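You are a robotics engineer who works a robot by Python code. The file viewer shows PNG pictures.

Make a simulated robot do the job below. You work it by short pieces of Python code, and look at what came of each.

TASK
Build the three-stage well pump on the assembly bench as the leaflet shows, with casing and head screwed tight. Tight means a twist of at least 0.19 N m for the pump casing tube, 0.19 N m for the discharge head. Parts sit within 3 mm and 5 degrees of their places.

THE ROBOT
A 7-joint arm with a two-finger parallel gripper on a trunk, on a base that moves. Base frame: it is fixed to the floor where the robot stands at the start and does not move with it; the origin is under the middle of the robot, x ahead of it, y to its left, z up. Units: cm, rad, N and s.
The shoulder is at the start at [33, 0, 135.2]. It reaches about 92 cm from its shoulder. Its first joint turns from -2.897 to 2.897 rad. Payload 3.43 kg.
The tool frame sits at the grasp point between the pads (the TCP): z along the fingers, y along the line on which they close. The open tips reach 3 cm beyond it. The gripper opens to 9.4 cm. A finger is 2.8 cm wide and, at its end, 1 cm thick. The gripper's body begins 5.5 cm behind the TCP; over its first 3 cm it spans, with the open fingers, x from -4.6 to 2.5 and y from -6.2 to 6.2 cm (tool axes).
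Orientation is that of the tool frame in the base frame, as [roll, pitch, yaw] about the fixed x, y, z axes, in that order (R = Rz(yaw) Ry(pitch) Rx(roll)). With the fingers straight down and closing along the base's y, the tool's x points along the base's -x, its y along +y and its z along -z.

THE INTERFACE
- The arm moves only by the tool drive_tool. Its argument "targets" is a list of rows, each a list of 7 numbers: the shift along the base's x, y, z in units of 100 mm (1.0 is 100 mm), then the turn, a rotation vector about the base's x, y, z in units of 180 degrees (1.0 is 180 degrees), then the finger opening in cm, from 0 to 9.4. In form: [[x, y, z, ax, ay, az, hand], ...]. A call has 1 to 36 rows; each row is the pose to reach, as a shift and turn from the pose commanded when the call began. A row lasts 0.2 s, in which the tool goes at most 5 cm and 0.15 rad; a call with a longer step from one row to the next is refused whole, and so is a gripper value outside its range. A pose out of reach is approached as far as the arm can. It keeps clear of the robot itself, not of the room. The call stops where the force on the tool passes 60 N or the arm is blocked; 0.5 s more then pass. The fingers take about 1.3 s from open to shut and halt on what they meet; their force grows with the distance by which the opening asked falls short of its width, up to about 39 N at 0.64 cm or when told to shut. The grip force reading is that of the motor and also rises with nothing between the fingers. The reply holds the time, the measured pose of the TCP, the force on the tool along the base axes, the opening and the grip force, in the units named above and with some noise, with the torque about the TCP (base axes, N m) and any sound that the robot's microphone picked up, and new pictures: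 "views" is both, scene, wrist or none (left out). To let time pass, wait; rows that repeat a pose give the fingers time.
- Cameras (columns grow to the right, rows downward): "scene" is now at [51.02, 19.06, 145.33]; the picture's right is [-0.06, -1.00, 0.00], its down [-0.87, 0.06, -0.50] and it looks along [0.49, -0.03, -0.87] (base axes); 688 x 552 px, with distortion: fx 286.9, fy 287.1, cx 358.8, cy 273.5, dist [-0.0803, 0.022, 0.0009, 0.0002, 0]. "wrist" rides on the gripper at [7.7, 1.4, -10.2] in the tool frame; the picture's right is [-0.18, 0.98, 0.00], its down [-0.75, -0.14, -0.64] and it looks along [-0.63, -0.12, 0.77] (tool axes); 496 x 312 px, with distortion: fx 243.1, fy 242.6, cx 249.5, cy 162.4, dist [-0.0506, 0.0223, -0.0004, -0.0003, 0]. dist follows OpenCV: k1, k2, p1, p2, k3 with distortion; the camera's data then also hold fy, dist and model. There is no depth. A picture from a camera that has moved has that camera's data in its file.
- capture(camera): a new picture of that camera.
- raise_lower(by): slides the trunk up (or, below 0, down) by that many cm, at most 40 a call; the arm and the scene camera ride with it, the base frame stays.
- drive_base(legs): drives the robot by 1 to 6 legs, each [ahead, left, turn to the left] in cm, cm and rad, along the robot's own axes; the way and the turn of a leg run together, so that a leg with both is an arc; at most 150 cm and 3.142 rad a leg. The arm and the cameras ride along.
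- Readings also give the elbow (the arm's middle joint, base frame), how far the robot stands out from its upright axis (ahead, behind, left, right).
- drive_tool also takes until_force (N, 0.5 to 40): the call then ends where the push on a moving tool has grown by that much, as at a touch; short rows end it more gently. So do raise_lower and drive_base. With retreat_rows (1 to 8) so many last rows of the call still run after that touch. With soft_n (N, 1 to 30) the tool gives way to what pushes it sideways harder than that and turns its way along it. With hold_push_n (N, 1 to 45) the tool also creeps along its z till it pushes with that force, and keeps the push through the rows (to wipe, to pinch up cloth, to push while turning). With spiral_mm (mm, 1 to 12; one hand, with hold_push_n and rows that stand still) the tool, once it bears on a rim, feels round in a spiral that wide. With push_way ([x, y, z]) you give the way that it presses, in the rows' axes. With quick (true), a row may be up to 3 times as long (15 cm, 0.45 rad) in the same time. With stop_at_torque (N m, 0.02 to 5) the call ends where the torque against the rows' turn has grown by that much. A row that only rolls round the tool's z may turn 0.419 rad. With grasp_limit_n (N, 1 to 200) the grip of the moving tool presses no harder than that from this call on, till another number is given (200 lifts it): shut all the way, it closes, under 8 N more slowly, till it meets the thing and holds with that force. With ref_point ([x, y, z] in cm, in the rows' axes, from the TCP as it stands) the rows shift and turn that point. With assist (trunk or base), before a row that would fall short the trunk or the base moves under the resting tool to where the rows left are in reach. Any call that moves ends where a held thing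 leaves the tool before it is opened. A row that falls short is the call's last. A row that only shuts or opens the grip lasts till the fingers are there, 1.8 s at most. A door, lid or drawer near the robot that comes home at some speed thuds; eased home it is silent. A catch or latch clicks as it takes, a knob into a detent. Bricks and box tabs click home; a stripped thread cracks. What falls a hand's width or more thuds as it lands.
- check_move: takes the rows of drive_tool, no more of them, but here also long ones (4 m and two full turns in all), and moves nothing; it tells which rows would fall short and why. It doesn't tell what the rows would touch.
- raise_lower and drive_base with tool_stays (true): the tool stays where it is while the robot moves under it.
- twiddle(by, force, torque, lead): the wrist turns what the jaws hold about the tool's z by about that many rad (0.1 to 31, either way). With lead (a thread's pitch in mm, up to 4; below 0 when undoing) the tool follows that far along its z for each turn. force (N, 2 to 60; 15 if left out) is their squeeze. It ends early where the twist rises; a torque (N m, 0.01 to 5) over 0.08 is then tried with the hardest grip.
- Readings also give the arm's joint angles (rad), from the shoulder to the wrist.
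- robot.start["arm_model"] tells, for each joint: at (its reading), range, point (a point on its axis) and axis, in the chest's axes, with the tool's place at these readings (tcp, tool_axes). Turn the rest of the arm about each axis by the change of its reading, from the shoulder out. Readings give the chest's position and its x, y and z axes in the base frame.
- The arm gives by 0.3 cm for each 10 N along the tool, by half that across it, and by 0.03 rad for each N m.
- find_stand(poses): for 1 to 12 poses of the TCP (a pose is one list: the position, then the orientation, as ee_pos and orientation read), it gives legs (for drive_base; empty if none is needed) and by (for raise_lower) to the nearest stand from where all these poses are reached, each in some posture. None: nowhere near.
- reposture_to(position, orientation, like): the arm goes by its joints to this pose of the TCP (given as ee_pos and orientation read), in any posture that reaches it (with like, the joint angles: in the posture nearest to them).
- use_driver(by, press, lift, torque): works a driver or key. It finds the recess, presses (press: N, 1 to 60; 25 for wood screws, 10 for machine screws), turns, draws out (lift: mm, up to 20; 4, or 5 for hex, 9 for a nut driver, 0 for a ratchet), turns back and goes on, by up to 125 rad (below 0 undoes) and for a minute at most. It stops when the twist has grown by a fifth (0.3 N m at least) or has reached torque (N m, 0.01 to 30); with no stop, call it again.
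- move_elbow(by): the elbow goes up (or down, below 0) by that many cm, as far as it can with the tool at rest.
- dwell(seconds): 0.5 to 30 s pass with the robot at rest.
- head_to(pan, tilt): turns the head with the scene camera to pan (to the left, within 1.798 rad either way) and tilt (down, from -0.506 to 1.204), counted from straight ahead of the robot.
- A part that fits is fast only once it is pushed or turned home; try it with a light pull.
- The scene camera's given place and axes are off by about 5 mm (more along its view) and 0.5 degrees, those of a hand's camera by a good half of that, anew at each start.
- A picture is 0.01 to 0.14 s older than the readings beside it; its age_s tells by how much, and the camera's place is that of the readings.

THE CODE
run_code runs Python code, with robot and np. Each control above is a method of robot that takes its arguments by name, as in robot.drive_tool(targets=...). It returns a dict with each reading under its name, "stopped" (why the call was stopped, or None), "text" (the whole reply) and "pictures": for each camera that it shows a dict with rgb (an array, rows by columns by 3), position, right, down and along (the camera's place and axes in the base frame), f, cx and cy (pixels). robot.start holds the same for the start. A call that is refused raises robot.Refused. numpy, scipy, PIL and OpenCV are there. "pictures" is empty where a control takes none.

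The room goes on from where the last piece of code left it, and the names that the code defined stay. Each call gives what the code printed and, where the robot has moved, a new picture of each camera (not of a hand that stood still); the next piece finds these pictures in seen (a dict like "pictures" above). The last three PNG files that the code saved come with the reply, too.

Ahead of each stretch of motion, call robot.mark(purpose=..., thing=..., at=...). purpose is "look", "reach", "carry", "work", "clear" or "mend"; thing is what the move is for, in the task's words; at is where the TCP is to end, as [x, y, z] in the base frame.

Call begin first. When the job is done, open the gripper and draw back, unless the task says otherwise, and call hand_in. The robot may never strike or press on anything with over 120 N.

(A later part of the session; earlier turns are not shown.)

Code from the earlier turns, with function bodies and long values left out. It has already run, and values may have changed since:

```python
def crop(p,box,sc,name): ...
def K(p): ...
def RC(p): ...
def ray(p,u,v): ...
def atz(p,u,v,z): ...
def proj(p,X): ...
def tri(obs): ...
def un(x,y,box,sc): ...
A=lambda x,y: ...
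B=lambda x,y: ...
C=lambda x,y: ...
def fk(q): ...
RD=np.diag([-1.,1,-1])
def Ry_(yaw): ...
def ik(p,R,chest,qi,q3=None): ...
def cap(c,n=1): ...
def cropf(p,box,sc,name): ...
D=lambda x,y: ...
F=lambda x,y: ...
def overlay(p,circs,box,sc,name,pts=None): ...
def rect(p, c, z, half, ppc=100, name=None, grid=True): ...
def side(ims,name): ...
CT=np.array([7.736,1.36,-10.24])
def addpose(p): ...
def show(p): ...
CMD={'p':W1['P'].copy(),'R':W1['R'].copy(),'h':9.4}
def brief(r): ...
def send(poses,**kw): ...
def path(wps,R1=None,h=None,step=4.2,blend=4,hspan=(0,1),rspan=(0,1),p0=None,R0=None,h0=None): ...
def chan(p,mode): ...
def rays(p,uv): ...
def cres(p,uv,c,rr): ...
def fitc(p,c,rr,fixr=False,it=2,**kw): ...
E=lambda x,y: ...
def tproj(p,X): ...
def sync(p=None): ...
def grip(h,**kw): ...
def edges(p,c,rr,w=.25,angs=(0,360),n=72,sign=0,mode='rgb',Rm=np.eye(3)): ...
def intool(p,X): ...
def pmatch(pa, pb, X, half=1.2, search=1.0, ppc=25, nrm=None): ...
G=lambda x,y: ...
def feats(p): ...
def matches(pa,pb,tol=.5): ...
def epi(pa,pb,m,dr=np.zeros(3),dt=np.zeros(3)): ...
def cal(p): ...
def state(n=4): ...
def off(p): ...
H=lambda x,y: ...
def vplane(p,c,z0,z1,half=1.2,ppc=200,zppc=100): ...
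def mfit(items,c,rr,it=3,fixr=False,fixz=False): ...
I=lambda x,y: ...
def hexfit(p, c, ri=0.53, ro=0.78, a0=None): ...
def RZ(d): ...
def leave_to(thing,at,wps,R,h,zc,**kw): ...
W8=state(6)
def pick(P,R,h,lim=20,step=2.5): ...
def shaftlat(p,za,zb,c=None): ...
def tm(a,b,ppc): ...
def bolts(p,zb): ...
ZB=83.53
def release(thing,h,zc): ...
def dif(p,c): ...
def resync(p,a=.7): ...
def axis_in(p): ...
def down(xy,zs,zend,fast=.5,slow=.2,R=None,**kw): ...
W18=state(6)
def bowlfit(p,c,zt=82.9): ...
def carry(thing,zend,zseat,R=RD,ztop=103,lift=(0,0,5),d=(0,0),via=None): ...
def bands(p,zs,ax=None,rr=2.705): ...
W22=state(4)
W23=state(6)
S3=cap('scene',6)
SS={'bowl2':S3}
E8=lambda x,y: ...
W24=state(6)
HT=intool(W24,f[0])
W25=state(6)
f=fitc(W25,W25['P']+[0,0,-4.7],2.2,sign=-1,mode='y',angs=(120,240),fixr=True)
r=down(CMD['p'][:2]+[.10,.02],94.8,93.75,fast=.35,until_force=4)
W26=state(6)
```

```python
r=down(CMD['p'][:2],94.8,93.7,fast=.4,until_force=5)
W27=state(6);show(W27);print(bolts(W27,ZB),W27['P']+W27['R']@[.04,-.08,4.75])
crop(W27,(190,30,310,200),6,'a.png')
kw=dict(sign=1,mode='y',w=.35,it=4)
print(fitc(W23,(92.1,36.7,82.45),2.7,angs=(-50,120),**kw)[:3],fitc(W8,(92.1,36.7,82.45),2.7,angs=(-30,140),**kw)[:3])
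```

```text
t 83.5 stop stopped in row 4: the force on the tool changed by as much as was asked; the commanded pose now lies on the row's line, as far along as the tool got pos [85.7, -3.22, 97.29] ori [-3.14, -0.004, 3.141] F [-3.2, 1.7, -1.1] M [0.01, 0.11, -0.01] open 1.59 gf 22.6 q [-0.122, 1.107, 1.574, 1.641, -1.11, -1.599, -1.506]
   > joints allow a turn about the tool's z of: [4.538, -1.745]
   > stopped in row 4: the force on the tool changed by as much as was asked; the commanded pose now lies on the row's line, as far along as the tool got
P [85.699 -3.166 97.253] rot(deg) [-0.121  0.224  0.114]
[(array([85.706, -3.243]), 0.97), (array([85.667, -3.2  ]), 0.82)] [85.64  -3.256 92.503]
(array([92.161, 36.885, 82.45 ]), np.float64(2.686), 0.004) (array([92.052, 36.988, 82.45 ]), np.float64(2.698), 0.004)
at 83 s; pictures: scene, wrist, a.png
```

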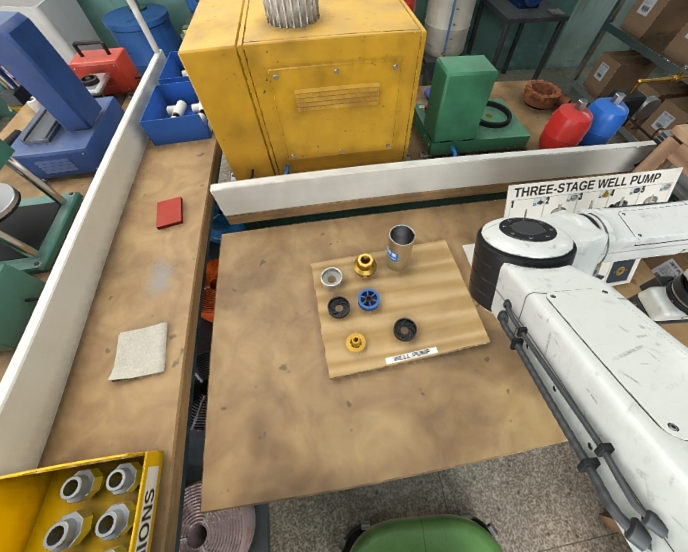

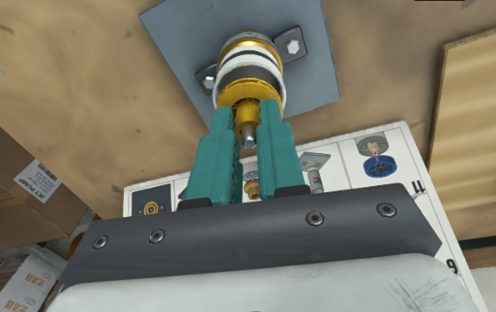

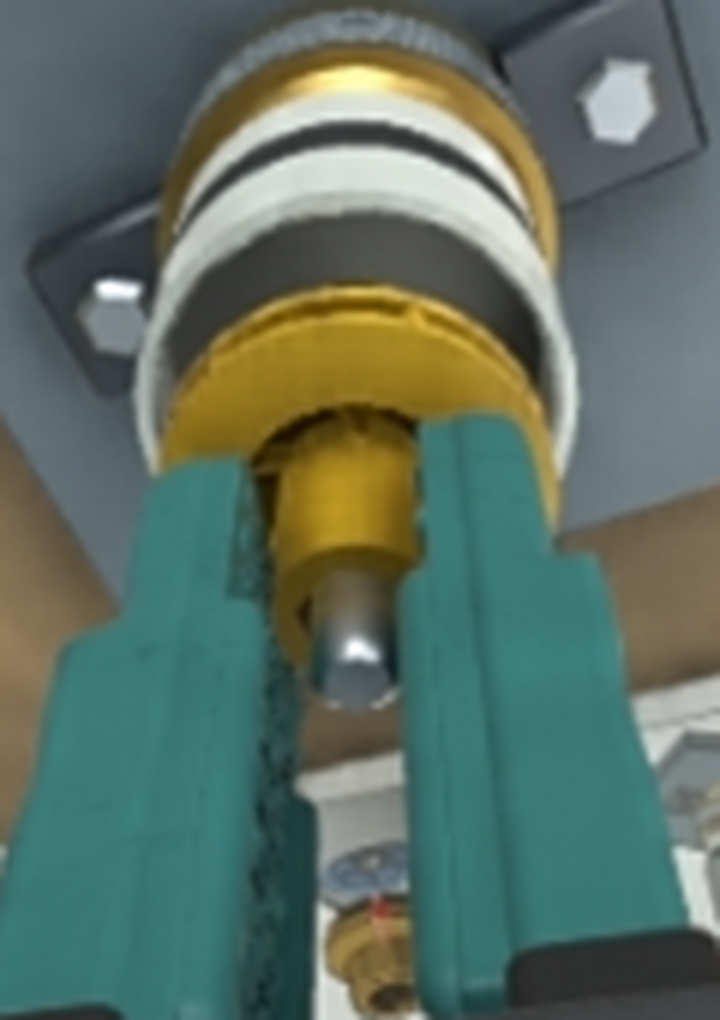

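```python
r=down(CMD['p'][:2]+[-.06,.03],94.8,93.7,fast=.4,until_force=8)
W27=state(6);show(W27);print(bolts(W27,ZB),W27['P']+W27['R']@[.04,-.08,4.75])
crop(W27,(190,30,310,200),6,'a.png')
```

```text
t 86.4 stop stopped in row 12: the force on the tool changed by as much as was asked; the commanded pose now lies on the row's line, as far along as the tool got pos [85.65, -3.07, 94.18] ori [-3.141, 0.0, -3.139] F [-2.4, 0.0, 1.9] M [0.0, 0.02, 0.01] open 1.59 gf 22.7 q [-0.127, 1.061, 1.6, 1.604, -1.063, -1.557, -1.482]
   > joints allow a turn about the tool's z of: [4.538, -1.92]
   > stopped in row 12: the force on the tool changed by as much as was asked; the commanded pose now lies on the row's line, as far along as the tool got
P [85.669 -3.262 94.349] rot(deg) [-0.266  0.057  0.115]
[(array([85.716, -3.356]), 0.99), (array([85.685, -3.381]), 0.71)] [85.624 -3.364 89.599]
at 86 s; pictures: scene, wrist, a.png
```

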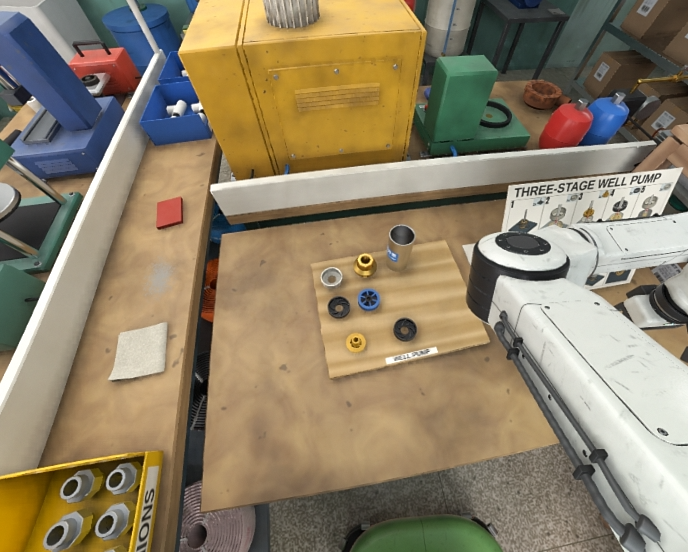

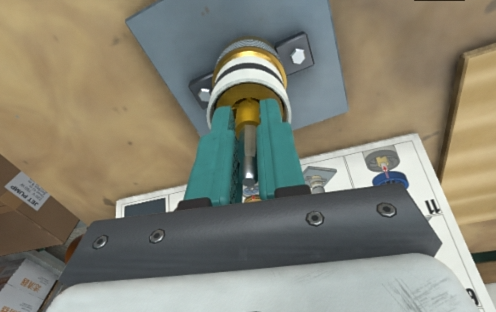

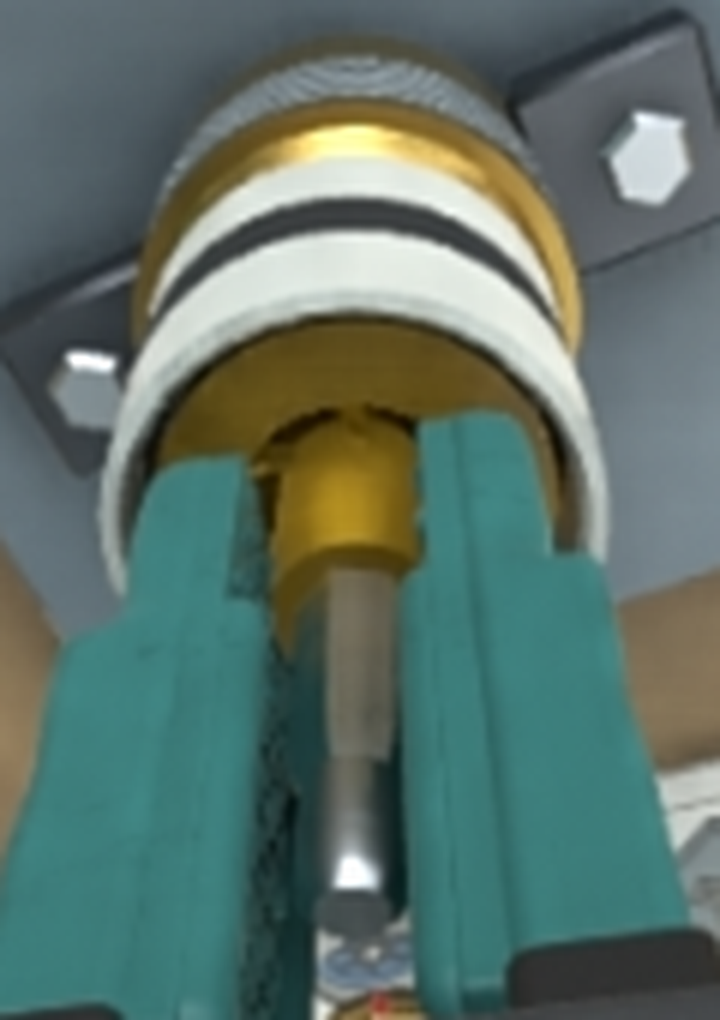

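```python
AX=np.array([85.67,-3.32])
release("second impeller",2.6,101);resync(state(1))
r=leave_to("second diffuser",[92.1,36.9,84.65],[[91,30,97],[92.1,36.9,88]],RD,7.0,103,rspan=(0,.5),hspan=(0,.6))
W28=state(6);show(W28)
f,g=dif(W28,(92.1,36.8))
SS['imp2']=cap('scene',6);crop(SS['imp2'],(525,300,640,395),8,'b.png')
print(hexfit(W28,(89.7,48.4,83.9)));rect(W28,(89.7,48.4),83.9,2,120,'a.png');
```

```text
t 87.8 stop None pos [85.68, -3.08, 94.2] ori [-3.141, 0.0, -3.139] F [0.1, 0.3, 1.1] M [0.01, 0.02, 0.07] open 2.58 gf 0.0 q [-0.127, 1.063, 1.6, 1.604, -1.063, -1.559, -1.48]
   > mean force: [-0.77, -0.34, 0.26]
   > joints allow a turn about the tool's z of: [4.538, -1.92]
t 91.2 stop None pos [92.08, 36.77, 87.98] ori [3.139, 0.0, 3.142] F [-0.6, 0.2, 0.2] M [0.02, 0.0, 0.01] open 6.98 gf 0.2 q [-1.168, 1.147, 1.923, 1.698, -1.086, -1.309, -0.667]
   > joints allow a turn about the tool's z of: [3.84, -3.142]
P [92.073 36.94  87.867] rot(deg) [ 0.017 -0.203  0.048]
top (array([92.129, 36.874, 82.45 ]), np.float64(2.691), 0.004) [-0.036 -0.068  5.417] bottom (array([91.974, 36.9  , 81.3  ]), np.float64(2.571), 0.015) [ 0.123 -0.041  6.567]
(array([89.708, 48.373, 83.9  ]), np.float64(5.6), np.float64(0.511))
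at 91 s; pictures: scene, wrist, b.png, a.png
```

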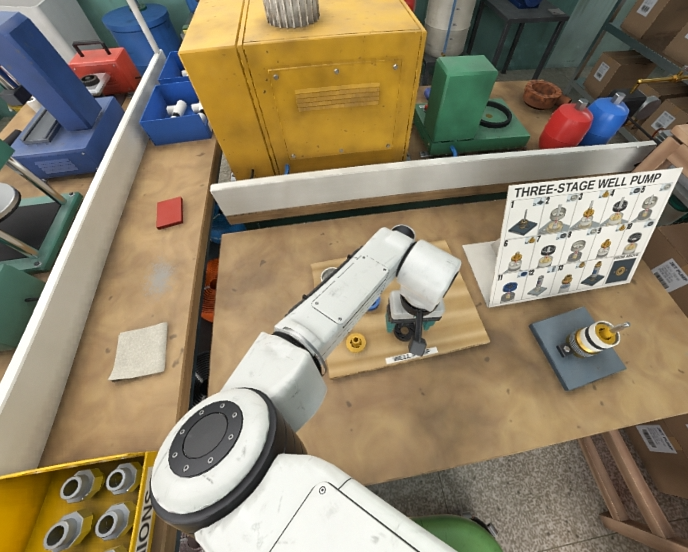

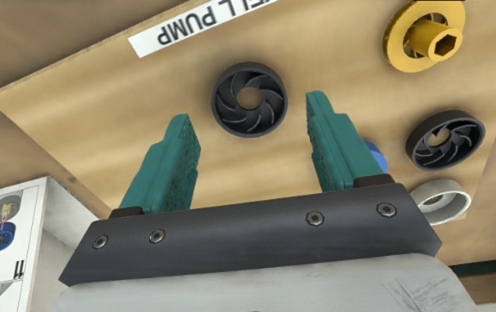

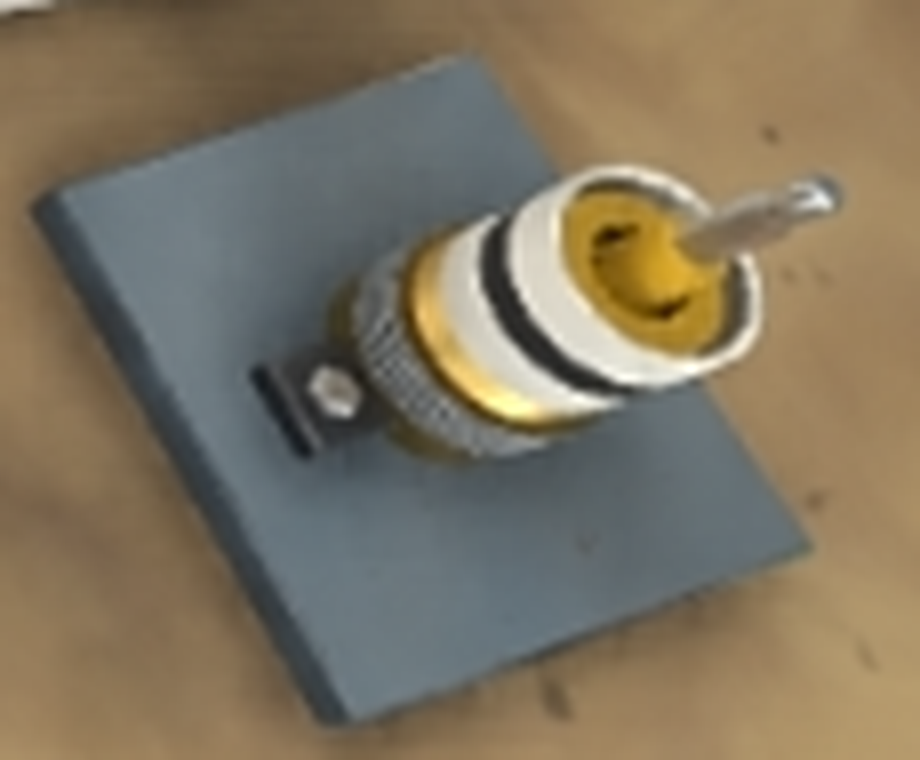

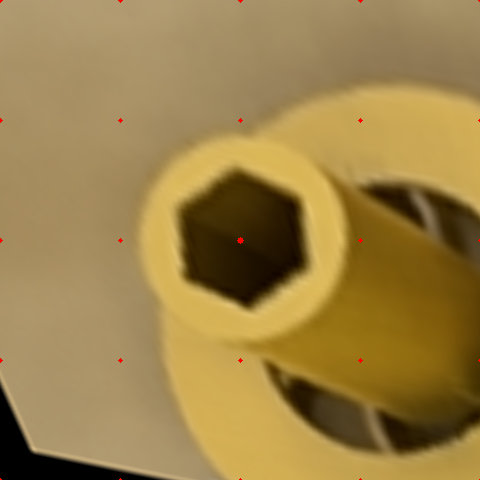

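```python
resync(W28,.5)
r=pick([92.12,36.92,84.6],RD,6.7,20)
W29=state(6);show(W29)
f=fitc(W29,(92.13,36.87,82.45),2.7,angs=(-80,60),sign=1,mode='y',w=.3,it=3);HT=intool(W29,f[0]);print(f[:3],HT)
HT=CT+(HT-CT)*2.718/f[1];print(HT)
assert 5.1<r['opening']<5.4 and abs(HT[0])<.3
r=carry("second diffuser",101,94.2,ztop=102.5)
W30=state(6);show(W30);print(bolts(W30,ZB),W30['P']+W30['R']@HT)
crop(W30,(190,10,310,180),6,'a.png')
```

```text
t 93.2 stop None pos [92.22, 36.85, 84.78] ori [3.139, 0.0, 3.142] F [-1.6, 0.1, 0.6] M [-0.01, 0.02, 0.01] open 5.22 gf 17.6 q [-1.157, 1.096, 1.948, 1.625, -1.049, -1.265, -0.634]
   > joints allow a turn about the tool's z of: [3.84, -3.142]
P [92.254 36.853 84.726] rot(deg) [ 0.06  -0.053 -0.057]
(array([92.312, 36.768, 82.45 ]), np.float64(2.706), 0.005) [-0.056 -0.088  2.276]
[-0.091 -0.094  2.331]
t 96.5 stop None pos [85.38, -3.23, 100.95] ori [3.139, 0.0, 3.142] F [-0.6, 0.4, -0.8] M [-0.02, 0.0, 0.04] open 5.22 gf 17.0 q [-0.119, 1.122, 1.503, 1.691, -1.133, -1.686, -1.524]
   > joints allow a turn about the tool's z of: [4.538, -1.571]
P [ 85.508  -3.197 100.913] rot(deg) [ 0.049  0.041 -0.04 ]
[(array([85.653, -3.369]), 0.98), (array([85.607, -3.366]), 0.64)] [85.597 -3.289 98.582]
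at 96 s; pictures: scene, wrist, a.png
```

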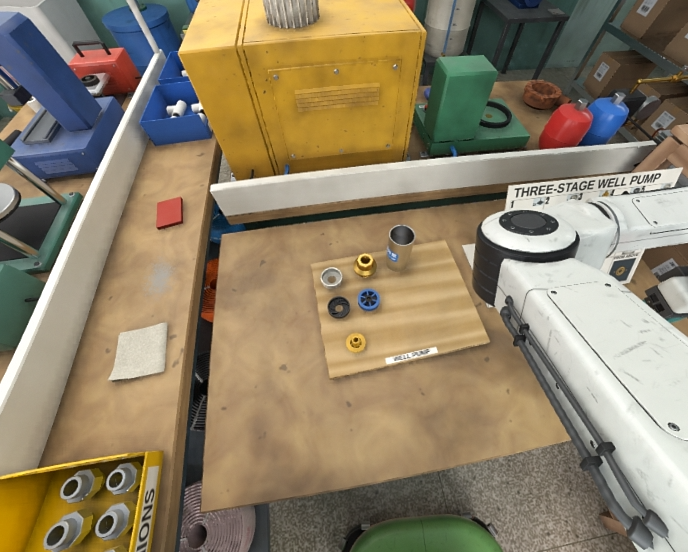

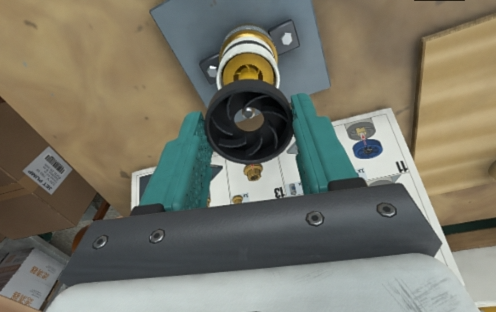

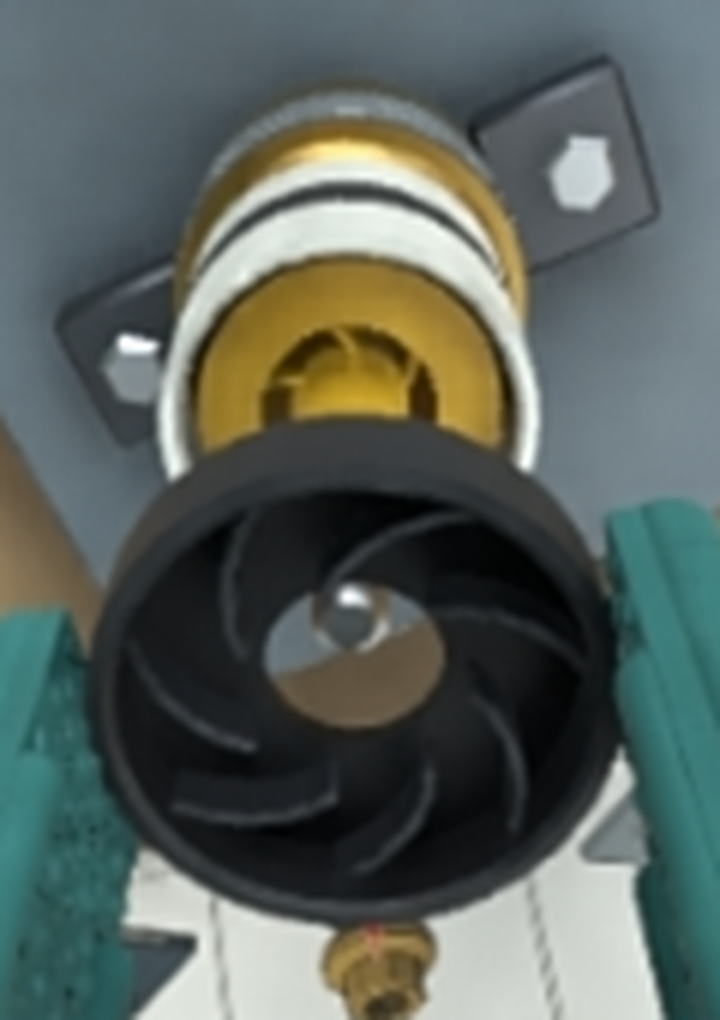

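```python
r=down(CMD['p'][:2]+[.08,-.06],96.2,93.9,until_force=4)
W31=state(6);show(W31);print(bolts(W31,ZB),W31['P']+W31['R']@HT)
bands(W31,[(88,1),(89.2,-1),(90.8,1)])
crop(W31,(190,30,310,200),6,'a.png')
kw=dict(w=.4,sign=-1,mode='b',it=4)
print(fitc(W18,(106.3,53.3,82.9),2.7,angs=(-60,50),fixr=False,**kw)[:3]);rect(W18,(106.3,53.3),82.9,4,70,'b.png');
```

```text
t 101.4 stop stopped in row 22: the force on the tool changed by as much as was asked; the commanded pose now lies on the row's line, as far along as the tool got pos [85.77, -3.23, 94.35] ori [3.139, 0.0, 3.142] F [-1.6, 0.0, 1.3] M [-0.01, -0.03, -0.02] open 5.22 gf 17.4 q [-0.126, 1.038, 1.576, 1.599, -1.038, -1.581, -1.464]
   > joints allow a turn about the tool's z of: [4.538, -1.92]
   > stopped in row 22: the force on the tool changed by as much as was asked; the commanded pose now lies on the row's line, as far along as the tool got
P [85.758 -3.308 94.125] rot(deg) [ 0.157 -0.062  0.032]
[(array([85.686, -3.348]), 0.98), (array([85.665, -3.292]), 0.92)] [85.851 -3.395 91.793]
88 fixed x [85.686 -3.376 87.927] 0.0058 free [85.696 -3.378 87.894]
89.2 fixed x [85.686 -3.369 89.189] 0.0057 free [85.657 -3.364 89.282]
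90.8 fixed x [85.686 -3.378 90.913] 0.0125 free [85.844 -3.403 90.469]
(array([106.497,  53.775,  82.9  ]), np.float64(2.754), 0.005)
at 101 s; pictures: scene, wrist, a.png, b.png
```

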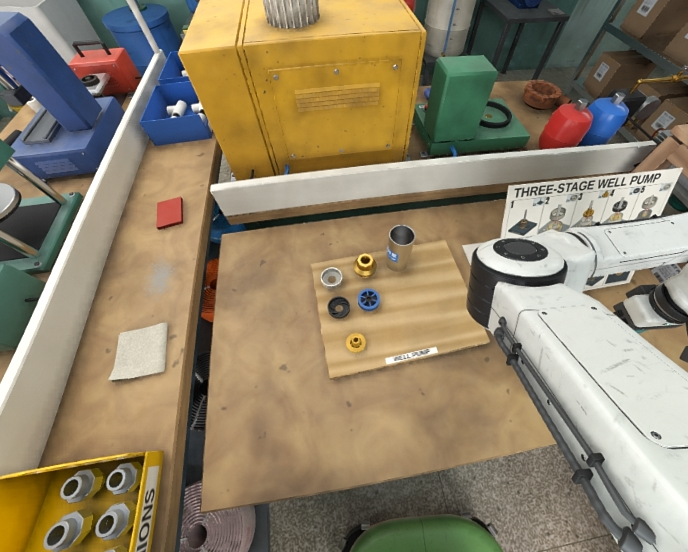

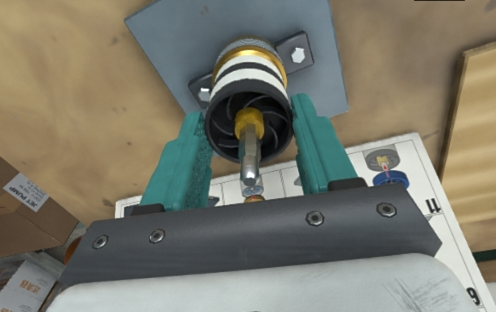

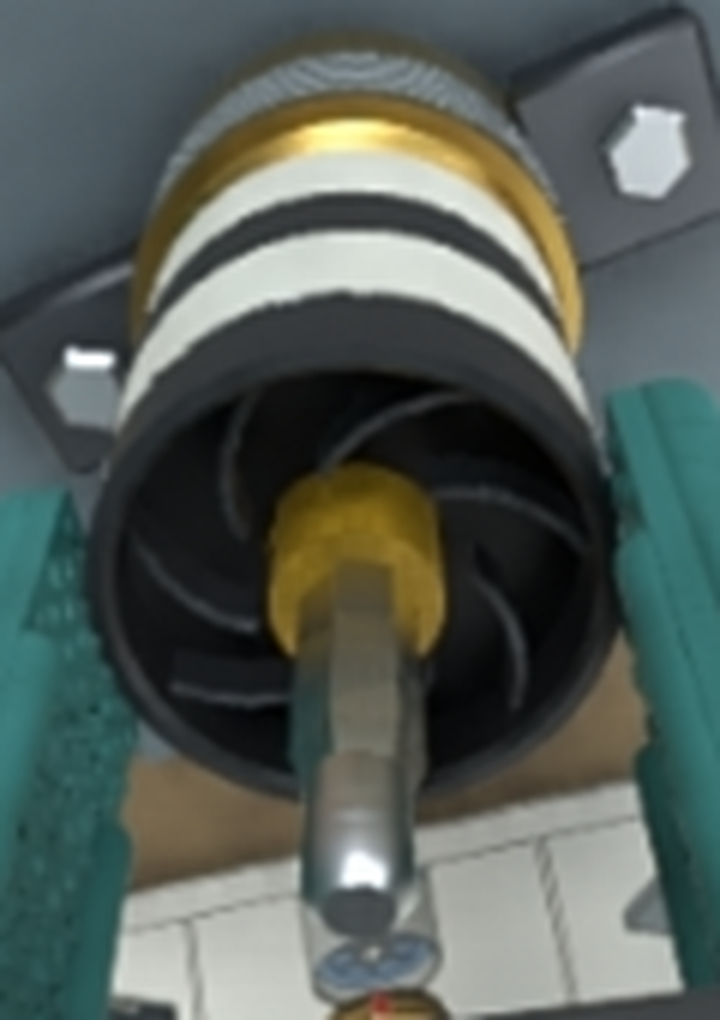

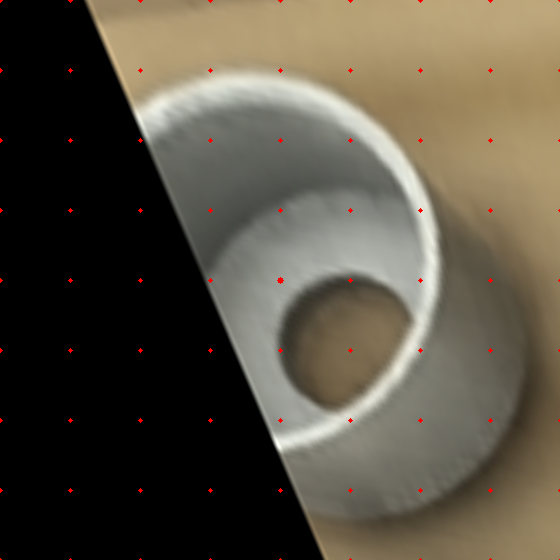

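```python
def release(thing,h,zc,d=None):
    robot.mark(purpose="clear",thing=thing,at=[float(CMD['p'][0]),float(CMD['p'][1]),zc])
    if d is None: return grip(h)
    p=CMD['p']+np.r_[d,0];return send([(p,CMD['R'],0),(p,CMD['R'],h)])
release("second diffuser",6.3,101,(-.12,.03))
W32=state(4);print(bolts(W32,ZB));bands(W32,[(88,1),(89.2,-1),(90.8,1)]);resync(W32)
r=leave_to("third stage bowl",[106.4,53.6,84.7],[[96,35,99],[105.5,53,93],[106.4,53.6,88]],RD,6.8,103,rspan=(0,.5),hspan=(0,.2))
W33=state(6);show(W33)
f,g,h=bowlfit(W33,(106.4,53.55))
SS['dif2']=cap('scene',6);crop(SS['dif2'],(525,300,640,395),8,'b.png')
```

```text
t 102.3 stop None pos [85.65, -3.3, 94.19] ori [3.139, 0.0, 3.142] F [-0.7, 0.2, 0.4] M [-0.01, 0.01, 0.01] open 6.32 gf 0.1 q [-0.126, 1.037, 1.578, 1.6, -1.037, -1.583, -1.468]
   > joints allow a turn about the tool's z of: [4.538, -1.92]
[(array([85.565, -3.248]), 0.99), (array([85.544, -3.222]), 0.94)]
88 fixed x [85.555 -3.276 87.992] 0.0065 free [85.608 -3.285 87.811]
89.2 fixed x [85.555 -3.264 89.255] 0.0062 free [85.579 -3.269 89.178]
90.8 fixed x [85.555 -3.272 90.852] 0.0065 free [85.621 -3.283 90.665]
t 106.8 stop None pos [106.31, 53.55, 88.14] ori [-3.139, 0.0, 3.141] F [0.2, -0.3, 0.2] M [0.02, 0.0, -0.04] open 6.73 gf 0.0 q [-0.976, 1.138, 1.614, 0.888, -1.253, -1.271, 0.038]
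   > joints allow a turn about the tool's z of: [2.967, -3.142]
P [106.286  53.451  88.081] rot(deg) [-0.051  0.     0.003]
rim (array([106.553,  53.589,  82.9  ]), np.float64(2.719), 0.004) [-0.267  0.142  5.181]
bot (array([106.564,  53.59 ,  81.3  ]), np.float64(2.721), 0.005) [-0.278  0.145  6.781]
hole (array([106.584,  53.585,  81.3  ]), np.float64(1.098), 0.005) [-0.298  0.139  6.781]
at 107 s; pictures: scene, wrist, b.png
```

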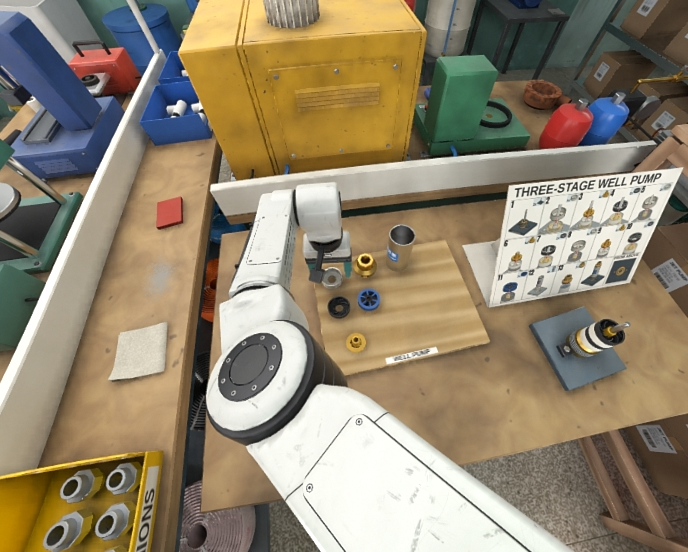

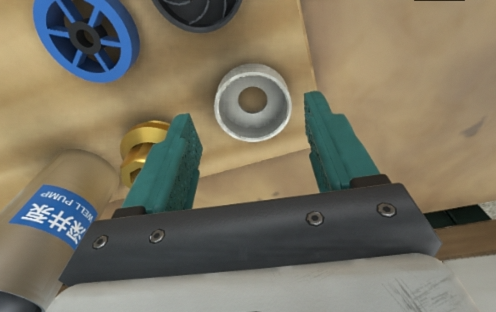

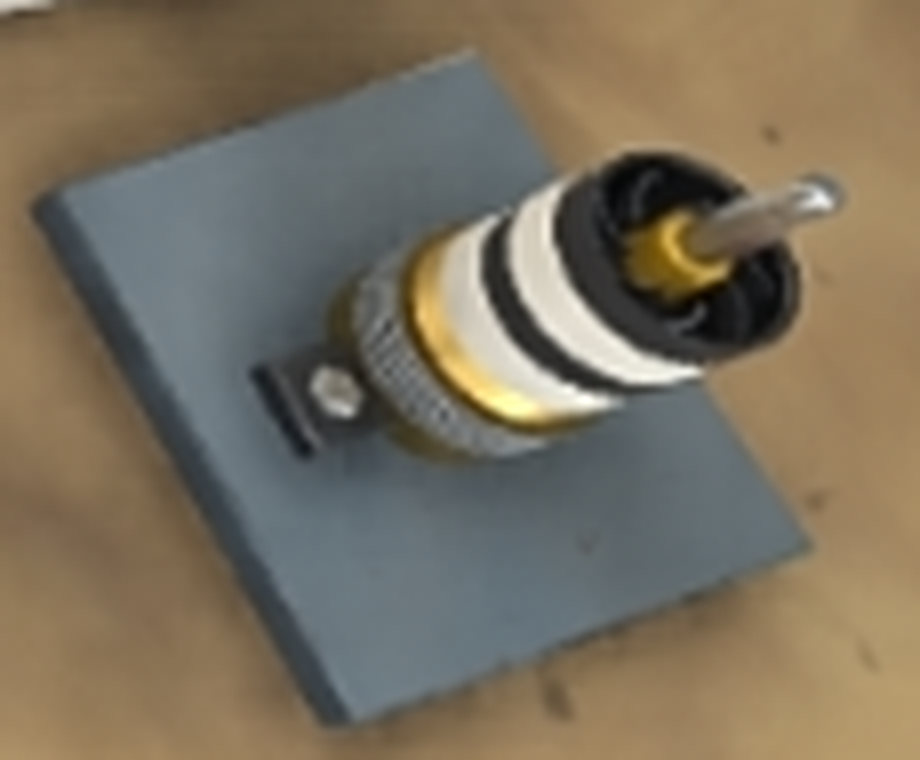

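```python
resync(W33,.6)
r=pick([106.5,53.67,84.65],RD,6.6,20)
W34=state(6);show(W34)
f,g,h=bowlfit(W34,(106.55,53.6));HT=intool(W34,g[0]);HT=CT+(HT-CT)*2.708/g[1];print(HT)
assert 5.1<r['opening']<5.4 and abs(HT[0])<.3
r=carry("third stage bowl",101,95.4,ztop=102.5,lift=(0,0,4),via=[[96,42,96]])
W35=state(6);show(W35);print(bolts(W35,ZB),W35['P']+W35['R']@HT)
crop(W35,(190,10,310,180),6,'a.png')
```

```text
t 109.0 stop None pos [106.36, 53.55, 84.62] ori [-3.141, 0.0, -3.141] F [0.2, 0.6, 0.5] M [0.0, -0.03, 0.0] open 5.19 gf 17.5 q [-0.922, 1.087, 1.592, 0.759, -1.237, -1.213, 0.105]
   > joints allow a turn about the tool's z of: [2.793, -3.142]
P [106.477  53.633  84.59 ] rot(deg) [-0.068 -0.066 -0.033]
rim (array([106.453,  53.545,  82.9  ]), np.float64(2.691), 0.005) [ 0.026 -0.087  1.691]
bot (array([106.436,  53.553,  81.3  ]), np.float64(2.704), 0.004) [ 0.045 -0.077  3.291]
hole (array([106.478,  53.538,  81.3  ]), np.float64(1.099), 0.004) [ 0.002 -0.091  3.291]
[ 0.034 -0.079  3.311]
t 113.2 stop None pos [85.69, -3.1, 101.11] ori [-3.139, 0.0, -3.141] F [0.2, 0.0, -0.7] M [0.01, 0.02, 0.0] open 5.19 gf 16.8 q [-0.122, 1.096, 1.475, 1.695, -1.107, -1.71, -1.508]
   > joints allow a turn about the tool's z of: [4.538, -1.571]
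P [ 85.699  -3.094 101.035] rot(deg) [-0.14  -0.016  0.009]
[(array([85.724, -3.318]), 0.99), (array([85.717, -3.306]), 0.96)] [85.666 -3.181 97.725]
at 113 s; pictures: scene, wrist, a.png
```

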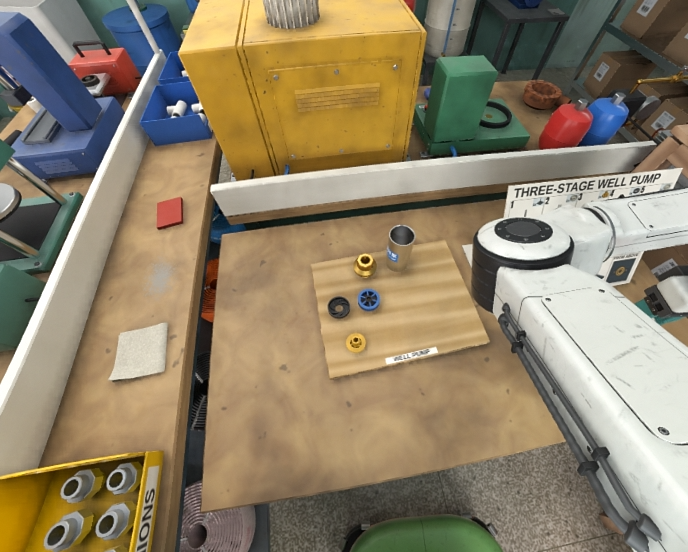

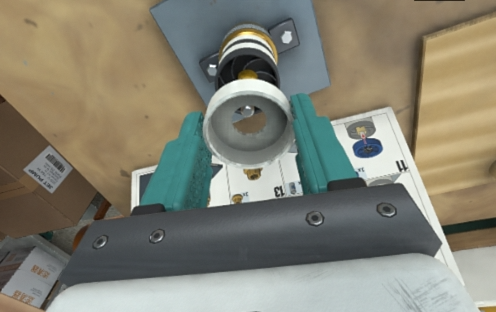

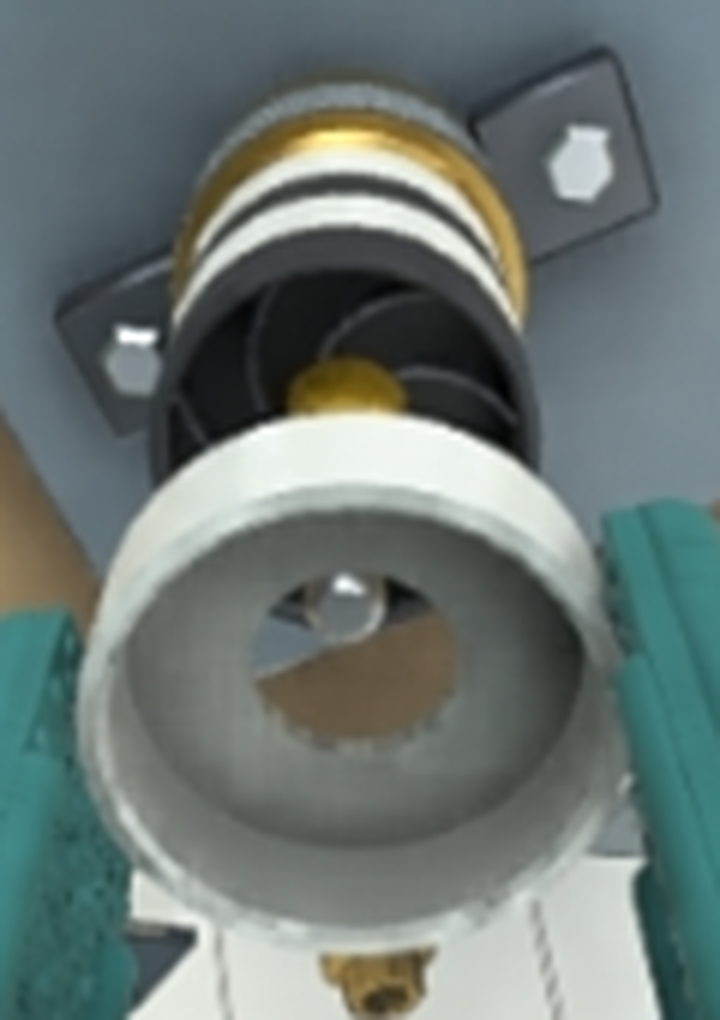

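```python
r=down(CMD['p'][:2]+[.04,-.13],96.1,94.95,until_force=4)
W36=state(6);show(W36);print(bolts(W36,ZB),W36['P']+W36['R']@HT)
bands(W36,[(88,1),(89.2,-1),(90.8,1),(92,-1)])
crop(W36,(190,30,310,200),6,'a.png')
```

```text
t 117.2 stop stopped in row 17: the force on the tool changed by as much as was asked; the commanded pose now lies on the row's line, as far along as the tool got pos [85.79, -3.35, 95.28] ori [-3.139, 0.0, -3.141] F [-1.1, 0.3, 1.5] M [0.02, -0.01, 0.03] open 5.19 gf 17.3 q [-0.127, 1.033, 1.545, 1.618, -1.035, -1.616, -1.461]
   > joints allow a turn about the tool's z of: [4.538, -1.92]
   > stopped in row 17: the force on the tool changed by as much as was asked; the commanded pose now lies on the row's line, as far along as the tool got
P [85.876 -3.322 95.295] rot(deg) [-0.123  0.056 -0.002]
[(array([85.731, -3.376]), 0.99), (array([85.681, -3.384]), 0.9)] [85.839 -3.408 91.985]
88 fixed x [85.731 -3.397 87.989] 0.0058 free [85.757 -3.402 87.891]
89.2 fixed x [85.731 -3.388 89.268] 0.0056 free [85.695 -3.382 89.392]
90.8 fixed x [85.731 -3.409 90.979] 0.0103 free [85.859 -3.435 90.581]
92 fixed x [85.731 -3.387 92.268] 0.0059 free [85.812 -3.402 92.039]
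at 117 s; pictures: scene, wrist, a.png
```

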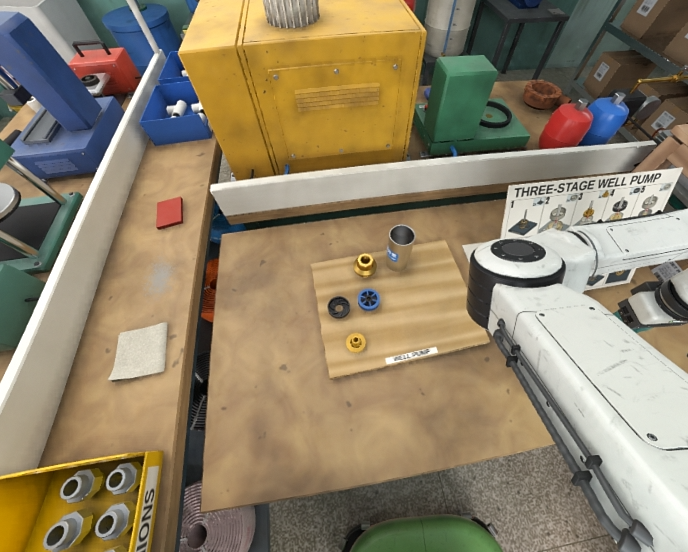

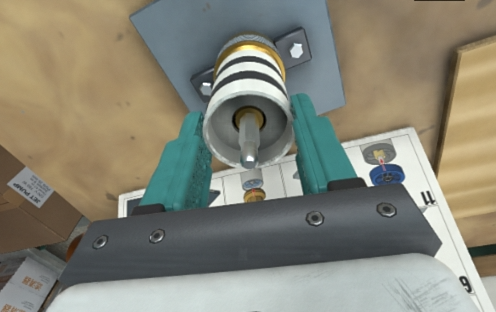

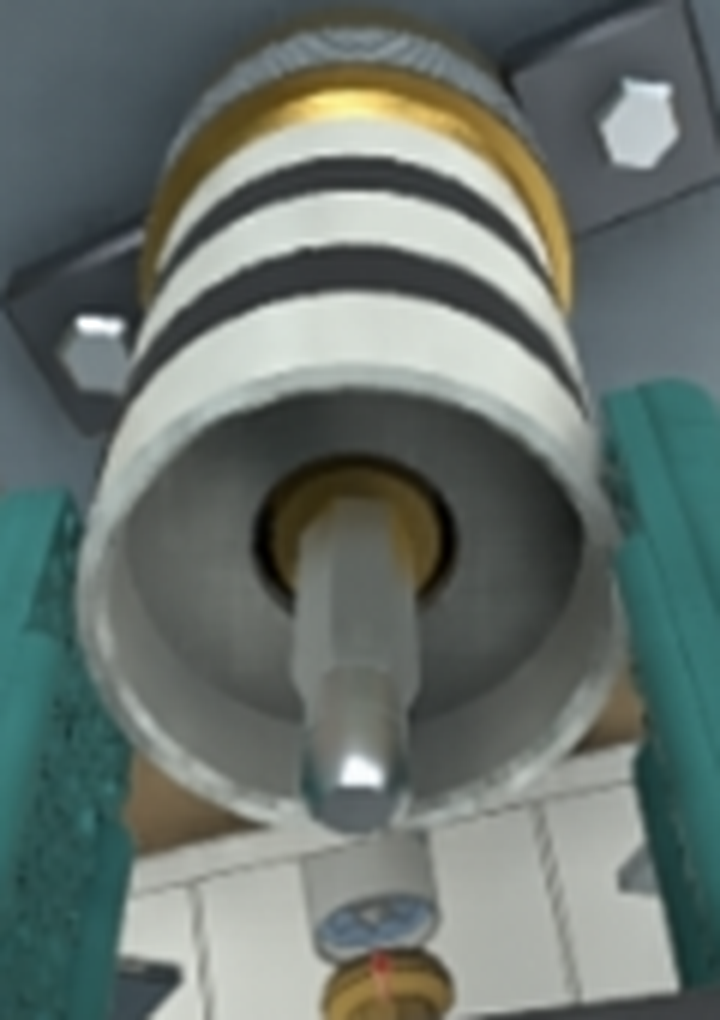

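```python
release("third stage bowl",6.3,101,(-.15,.02))
W37=state(4);print(bolts(W37,ZB));bands(W37,[(88,1),(89.2,-1),(90.8,1),(92,-1)]);resync(W37)
r=leave_to("third impeller",[89.7,48.4,85.8],[[89,42,97],[89.7,48.4,89]],RZ(-7.3),3.3,103,rspan=(.25,.95),hspan=(.3,.7))
W38=state(6);show(W38)
f=hexfit(W38,(89.7,48.37,83.9));print(f)
SS['bowl3']=cap('scene',6);crop(SS['bowl3'],(525,300,640,395),8,'b.png')
```

```text
t 118.0 stop None pos [85.64, -3.43, 95.21] ori [-3.141, 0.0, -3.141] F [0.1, -0.2, 0.7] M [0.04, -0.01, -0.02] open 6.29 gf 0.1 q [-0.129, 1.031, 1.546, 1.623, -1.031, -1.618, -1.466]
   > joints allow a turn about the tool's z of: [4.538, -1.92]
[(array([85.628, -3.316]), 0.98), (array([85.578, -3.324]), 0.82)]
88 fixed x [85.628 -3.342 87.956] 0.0057 free [85.667 -3.349 87.82 ]
89.2 fixed x [85.628 -3.334 89.157] 0.0048 free [85.642 -3.336 89.113]
90.8 fixed x [85.628 -3.36  90.739] 0.0051 free [85.641 -3.362 90.7  ]
92 fixed x [85.628 -3.349 91.765] 0.0073 free [85.526 -3.33  92.05 ]
t 122.0 stop None pos [89.61, 48.49, 89.06] ori [-3.138, 0.0, 3.017] F [-0.4, 0.0, 0.6] M [-0.02, -0.02, 0.01] open 3.35 gf 0.0 q [-1.422, 1.189, 1.915, 1.66, -1.145, -1.288, -0.234]
   > joints allow a turn about the tool's z of: [3.142, -3.491]
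P [89.607 48.487 88.997] rot(deg) [-0.254 -0.006 -7.04 ]
(array([89.673, 48.301, 83.9  ]), np.float64(5.2), np.float64(0.502))
at 122 s; pictures: scene, wrist, b.png
```

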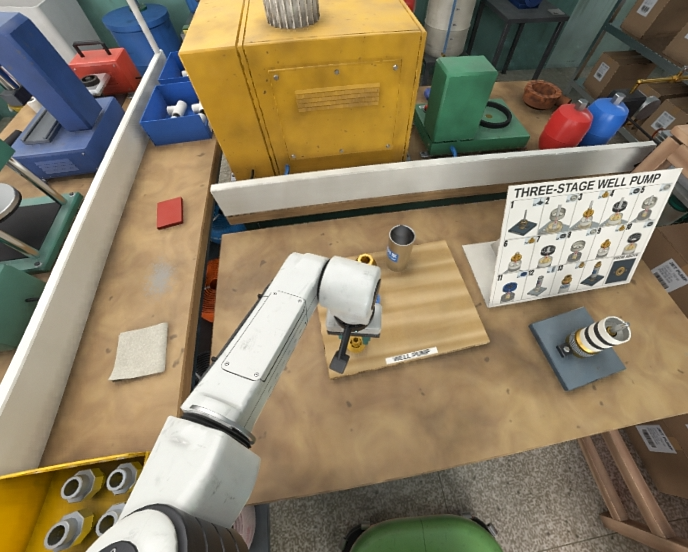

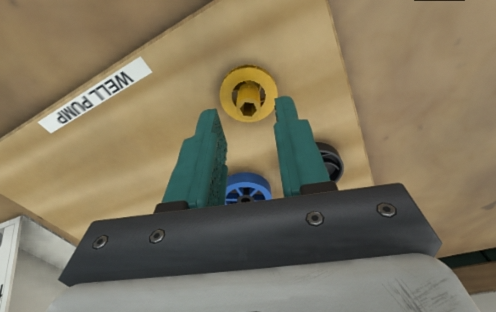

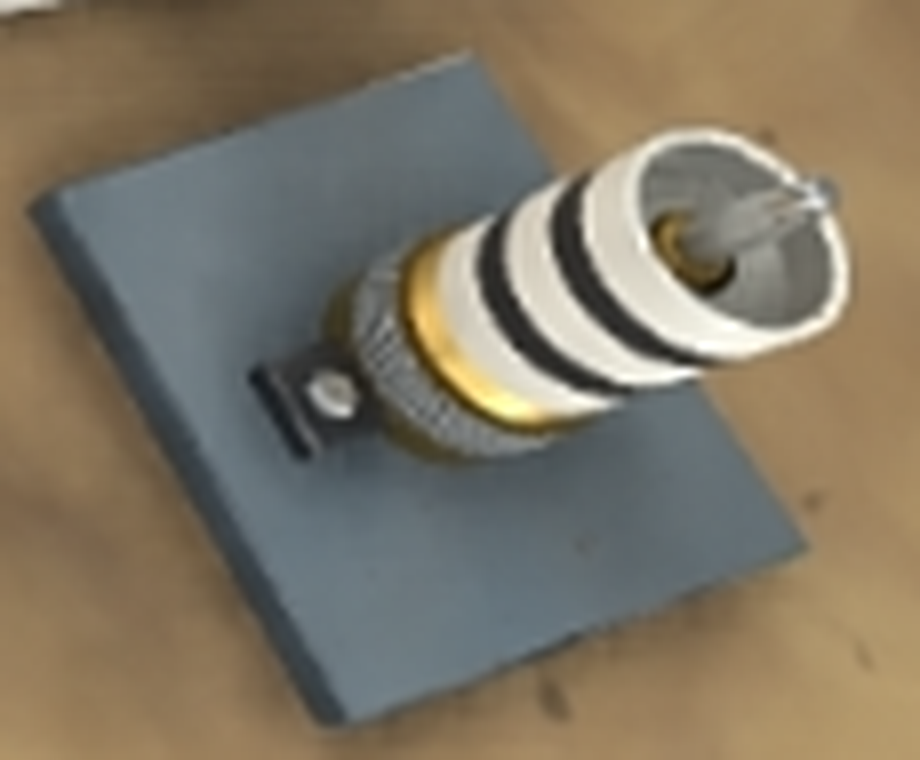

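```python
resync(W38,.6)
r=pick([89.65,48.38,85.8],RZ(-7.3),3.0,25)
W39=state(6);show(W39)
f=hexfit(W39,(89.67,48.3,83.9));HT=intool(W39,f[0]);print(f,HT);HT[1]=-.08
assert 1.45<r['opening']<1.7 and abs(HT[0])<.3
r=carry("third impeller",102,97.0,R=RZ(.2),ztop=103.5)
W40=state(6);show(W40);print(bolts(W40,ZB),W40['P']+W40['R']@HT)
f=fitc(W40,W40['P']+[0,0,-4.7],2.2,sign=-1,mode='y',angs=(120,240),fixr=True);print(f[:3],intool(W40,f[0]))
crop(W40,(200,10,300,150),7,'a.png')
```

```text
t 123.8 stop None pos [89.51, 48.5, 85.79] ori [3.14, -0.003, 3.015] F [0.6, 0.5, 0.9] M [0.02, 0.0, 0.01] open 1.57 gf 23.9 q [-1.408, 1.138, 1.941, 1.595, -1.101, -1.25, -0.213]
   > joints allow a turn about the tool's z of: [3.316, -3.491]
P [89.688 48.387 85.776] rot(deg) [ 0.096  0.011 -7.131]
(array([89.692, 48.3  , 83.9  ]), np.float64(5.4), np.float64(0.487)) [-0.015 -0.089  1.876]
t 127.5 stop None pos [85.61, -3.35, 102.07] ori [3.139, 0.001, 3.14] F [0.4, 0.0, -0.2] M [0.02, 0.01, 0.03] open 1.57 gf 24.0 q [-0.11, 1.147, 1.492, 1.693, -1.155, -1.696, -1.532]
   > joints allow a turn about the tool's z of: [4.538, -1.571]
P [ 85.591  -3.291 102.007] rot(deg) [ 0.174 -0.084 -0.016]
[(array([85.556, -3.289]), 0.99), (array([85.53, -3.27]), 0.65)] [ 85.608  -3.365 100.131]
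(array([85.781, -3.351, 96.826]), 2.2, 0.006) [-0.183 -0.075  5.181]
at 127 s; pictures: scene, wrist, a.png
```

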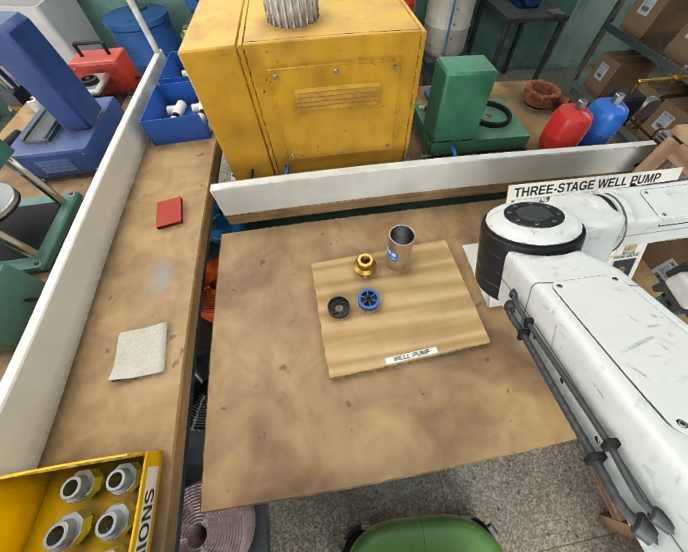

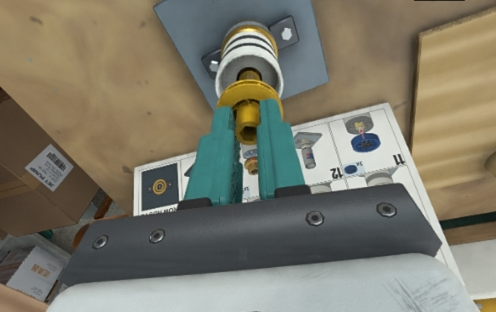

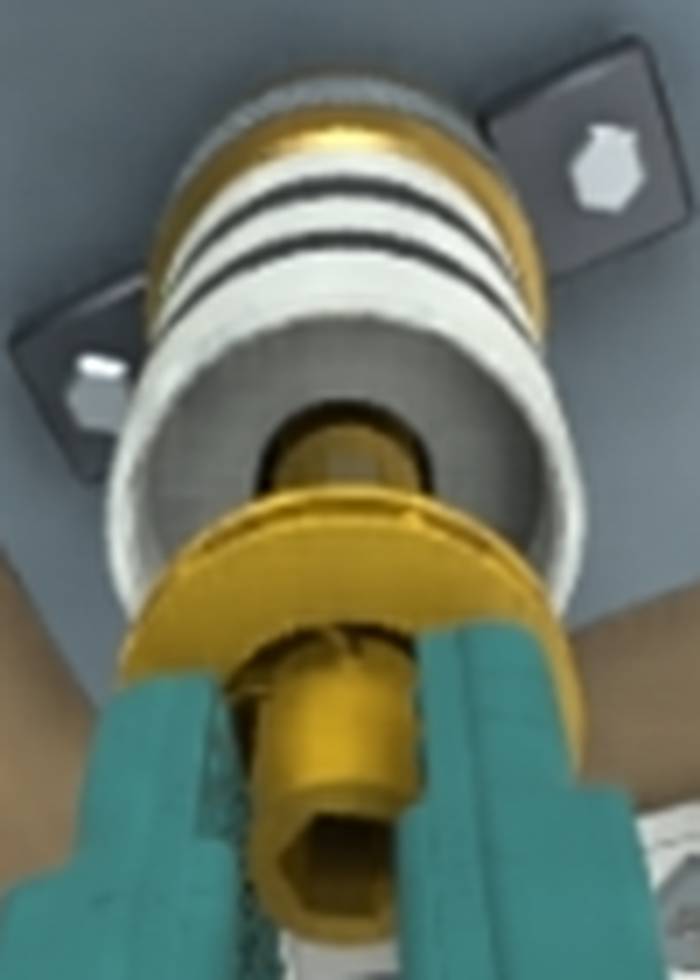

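```python
r=down(CMD['p'][:2]+[-.09,.04],97.6,96.5,fast=.33,until_force=8)
W41=state(6);show(W41);print(bolts(W41,ZB),W41['P']+W41['R']@[-.02,-.08,4.72])
crop(W41,(190,20,310,190),6,'a.png')
```

```text
t 131.9 stop stopped in row 20: the force on the tool changed by as much as was asked; the commanded pose now lies on the row's line, as far along as the tool got pos [85.48, -3.23, 97.01] ori [3.139, 0.0, 3.14] F [-1.6, 0.4, 0.8] M [0.0, 0.06, 0.02] open 1.57 gf 24.1 q [-0.122, 1.073, 1.545, 1.642, -1.075, -1.632, -1.492]
   > joints allow a turn about the tool's z of: [4.538, -1.745]
   > stopped in row 20: the force on the tool changed by as much as was asked; the commanded pose now lies on the row's line, as far along as the tool got
P [85.565 -3.155 97.   ] rot(deg) [ 0.193 -0.108  0.004]
[(array([85.653, -3.214]), 0.99), (array([85.605, -3.219]), 0.72)] [85.594 -3.219 92.28 ]
at 132 s; pictures: scene, wrist, a.png
```

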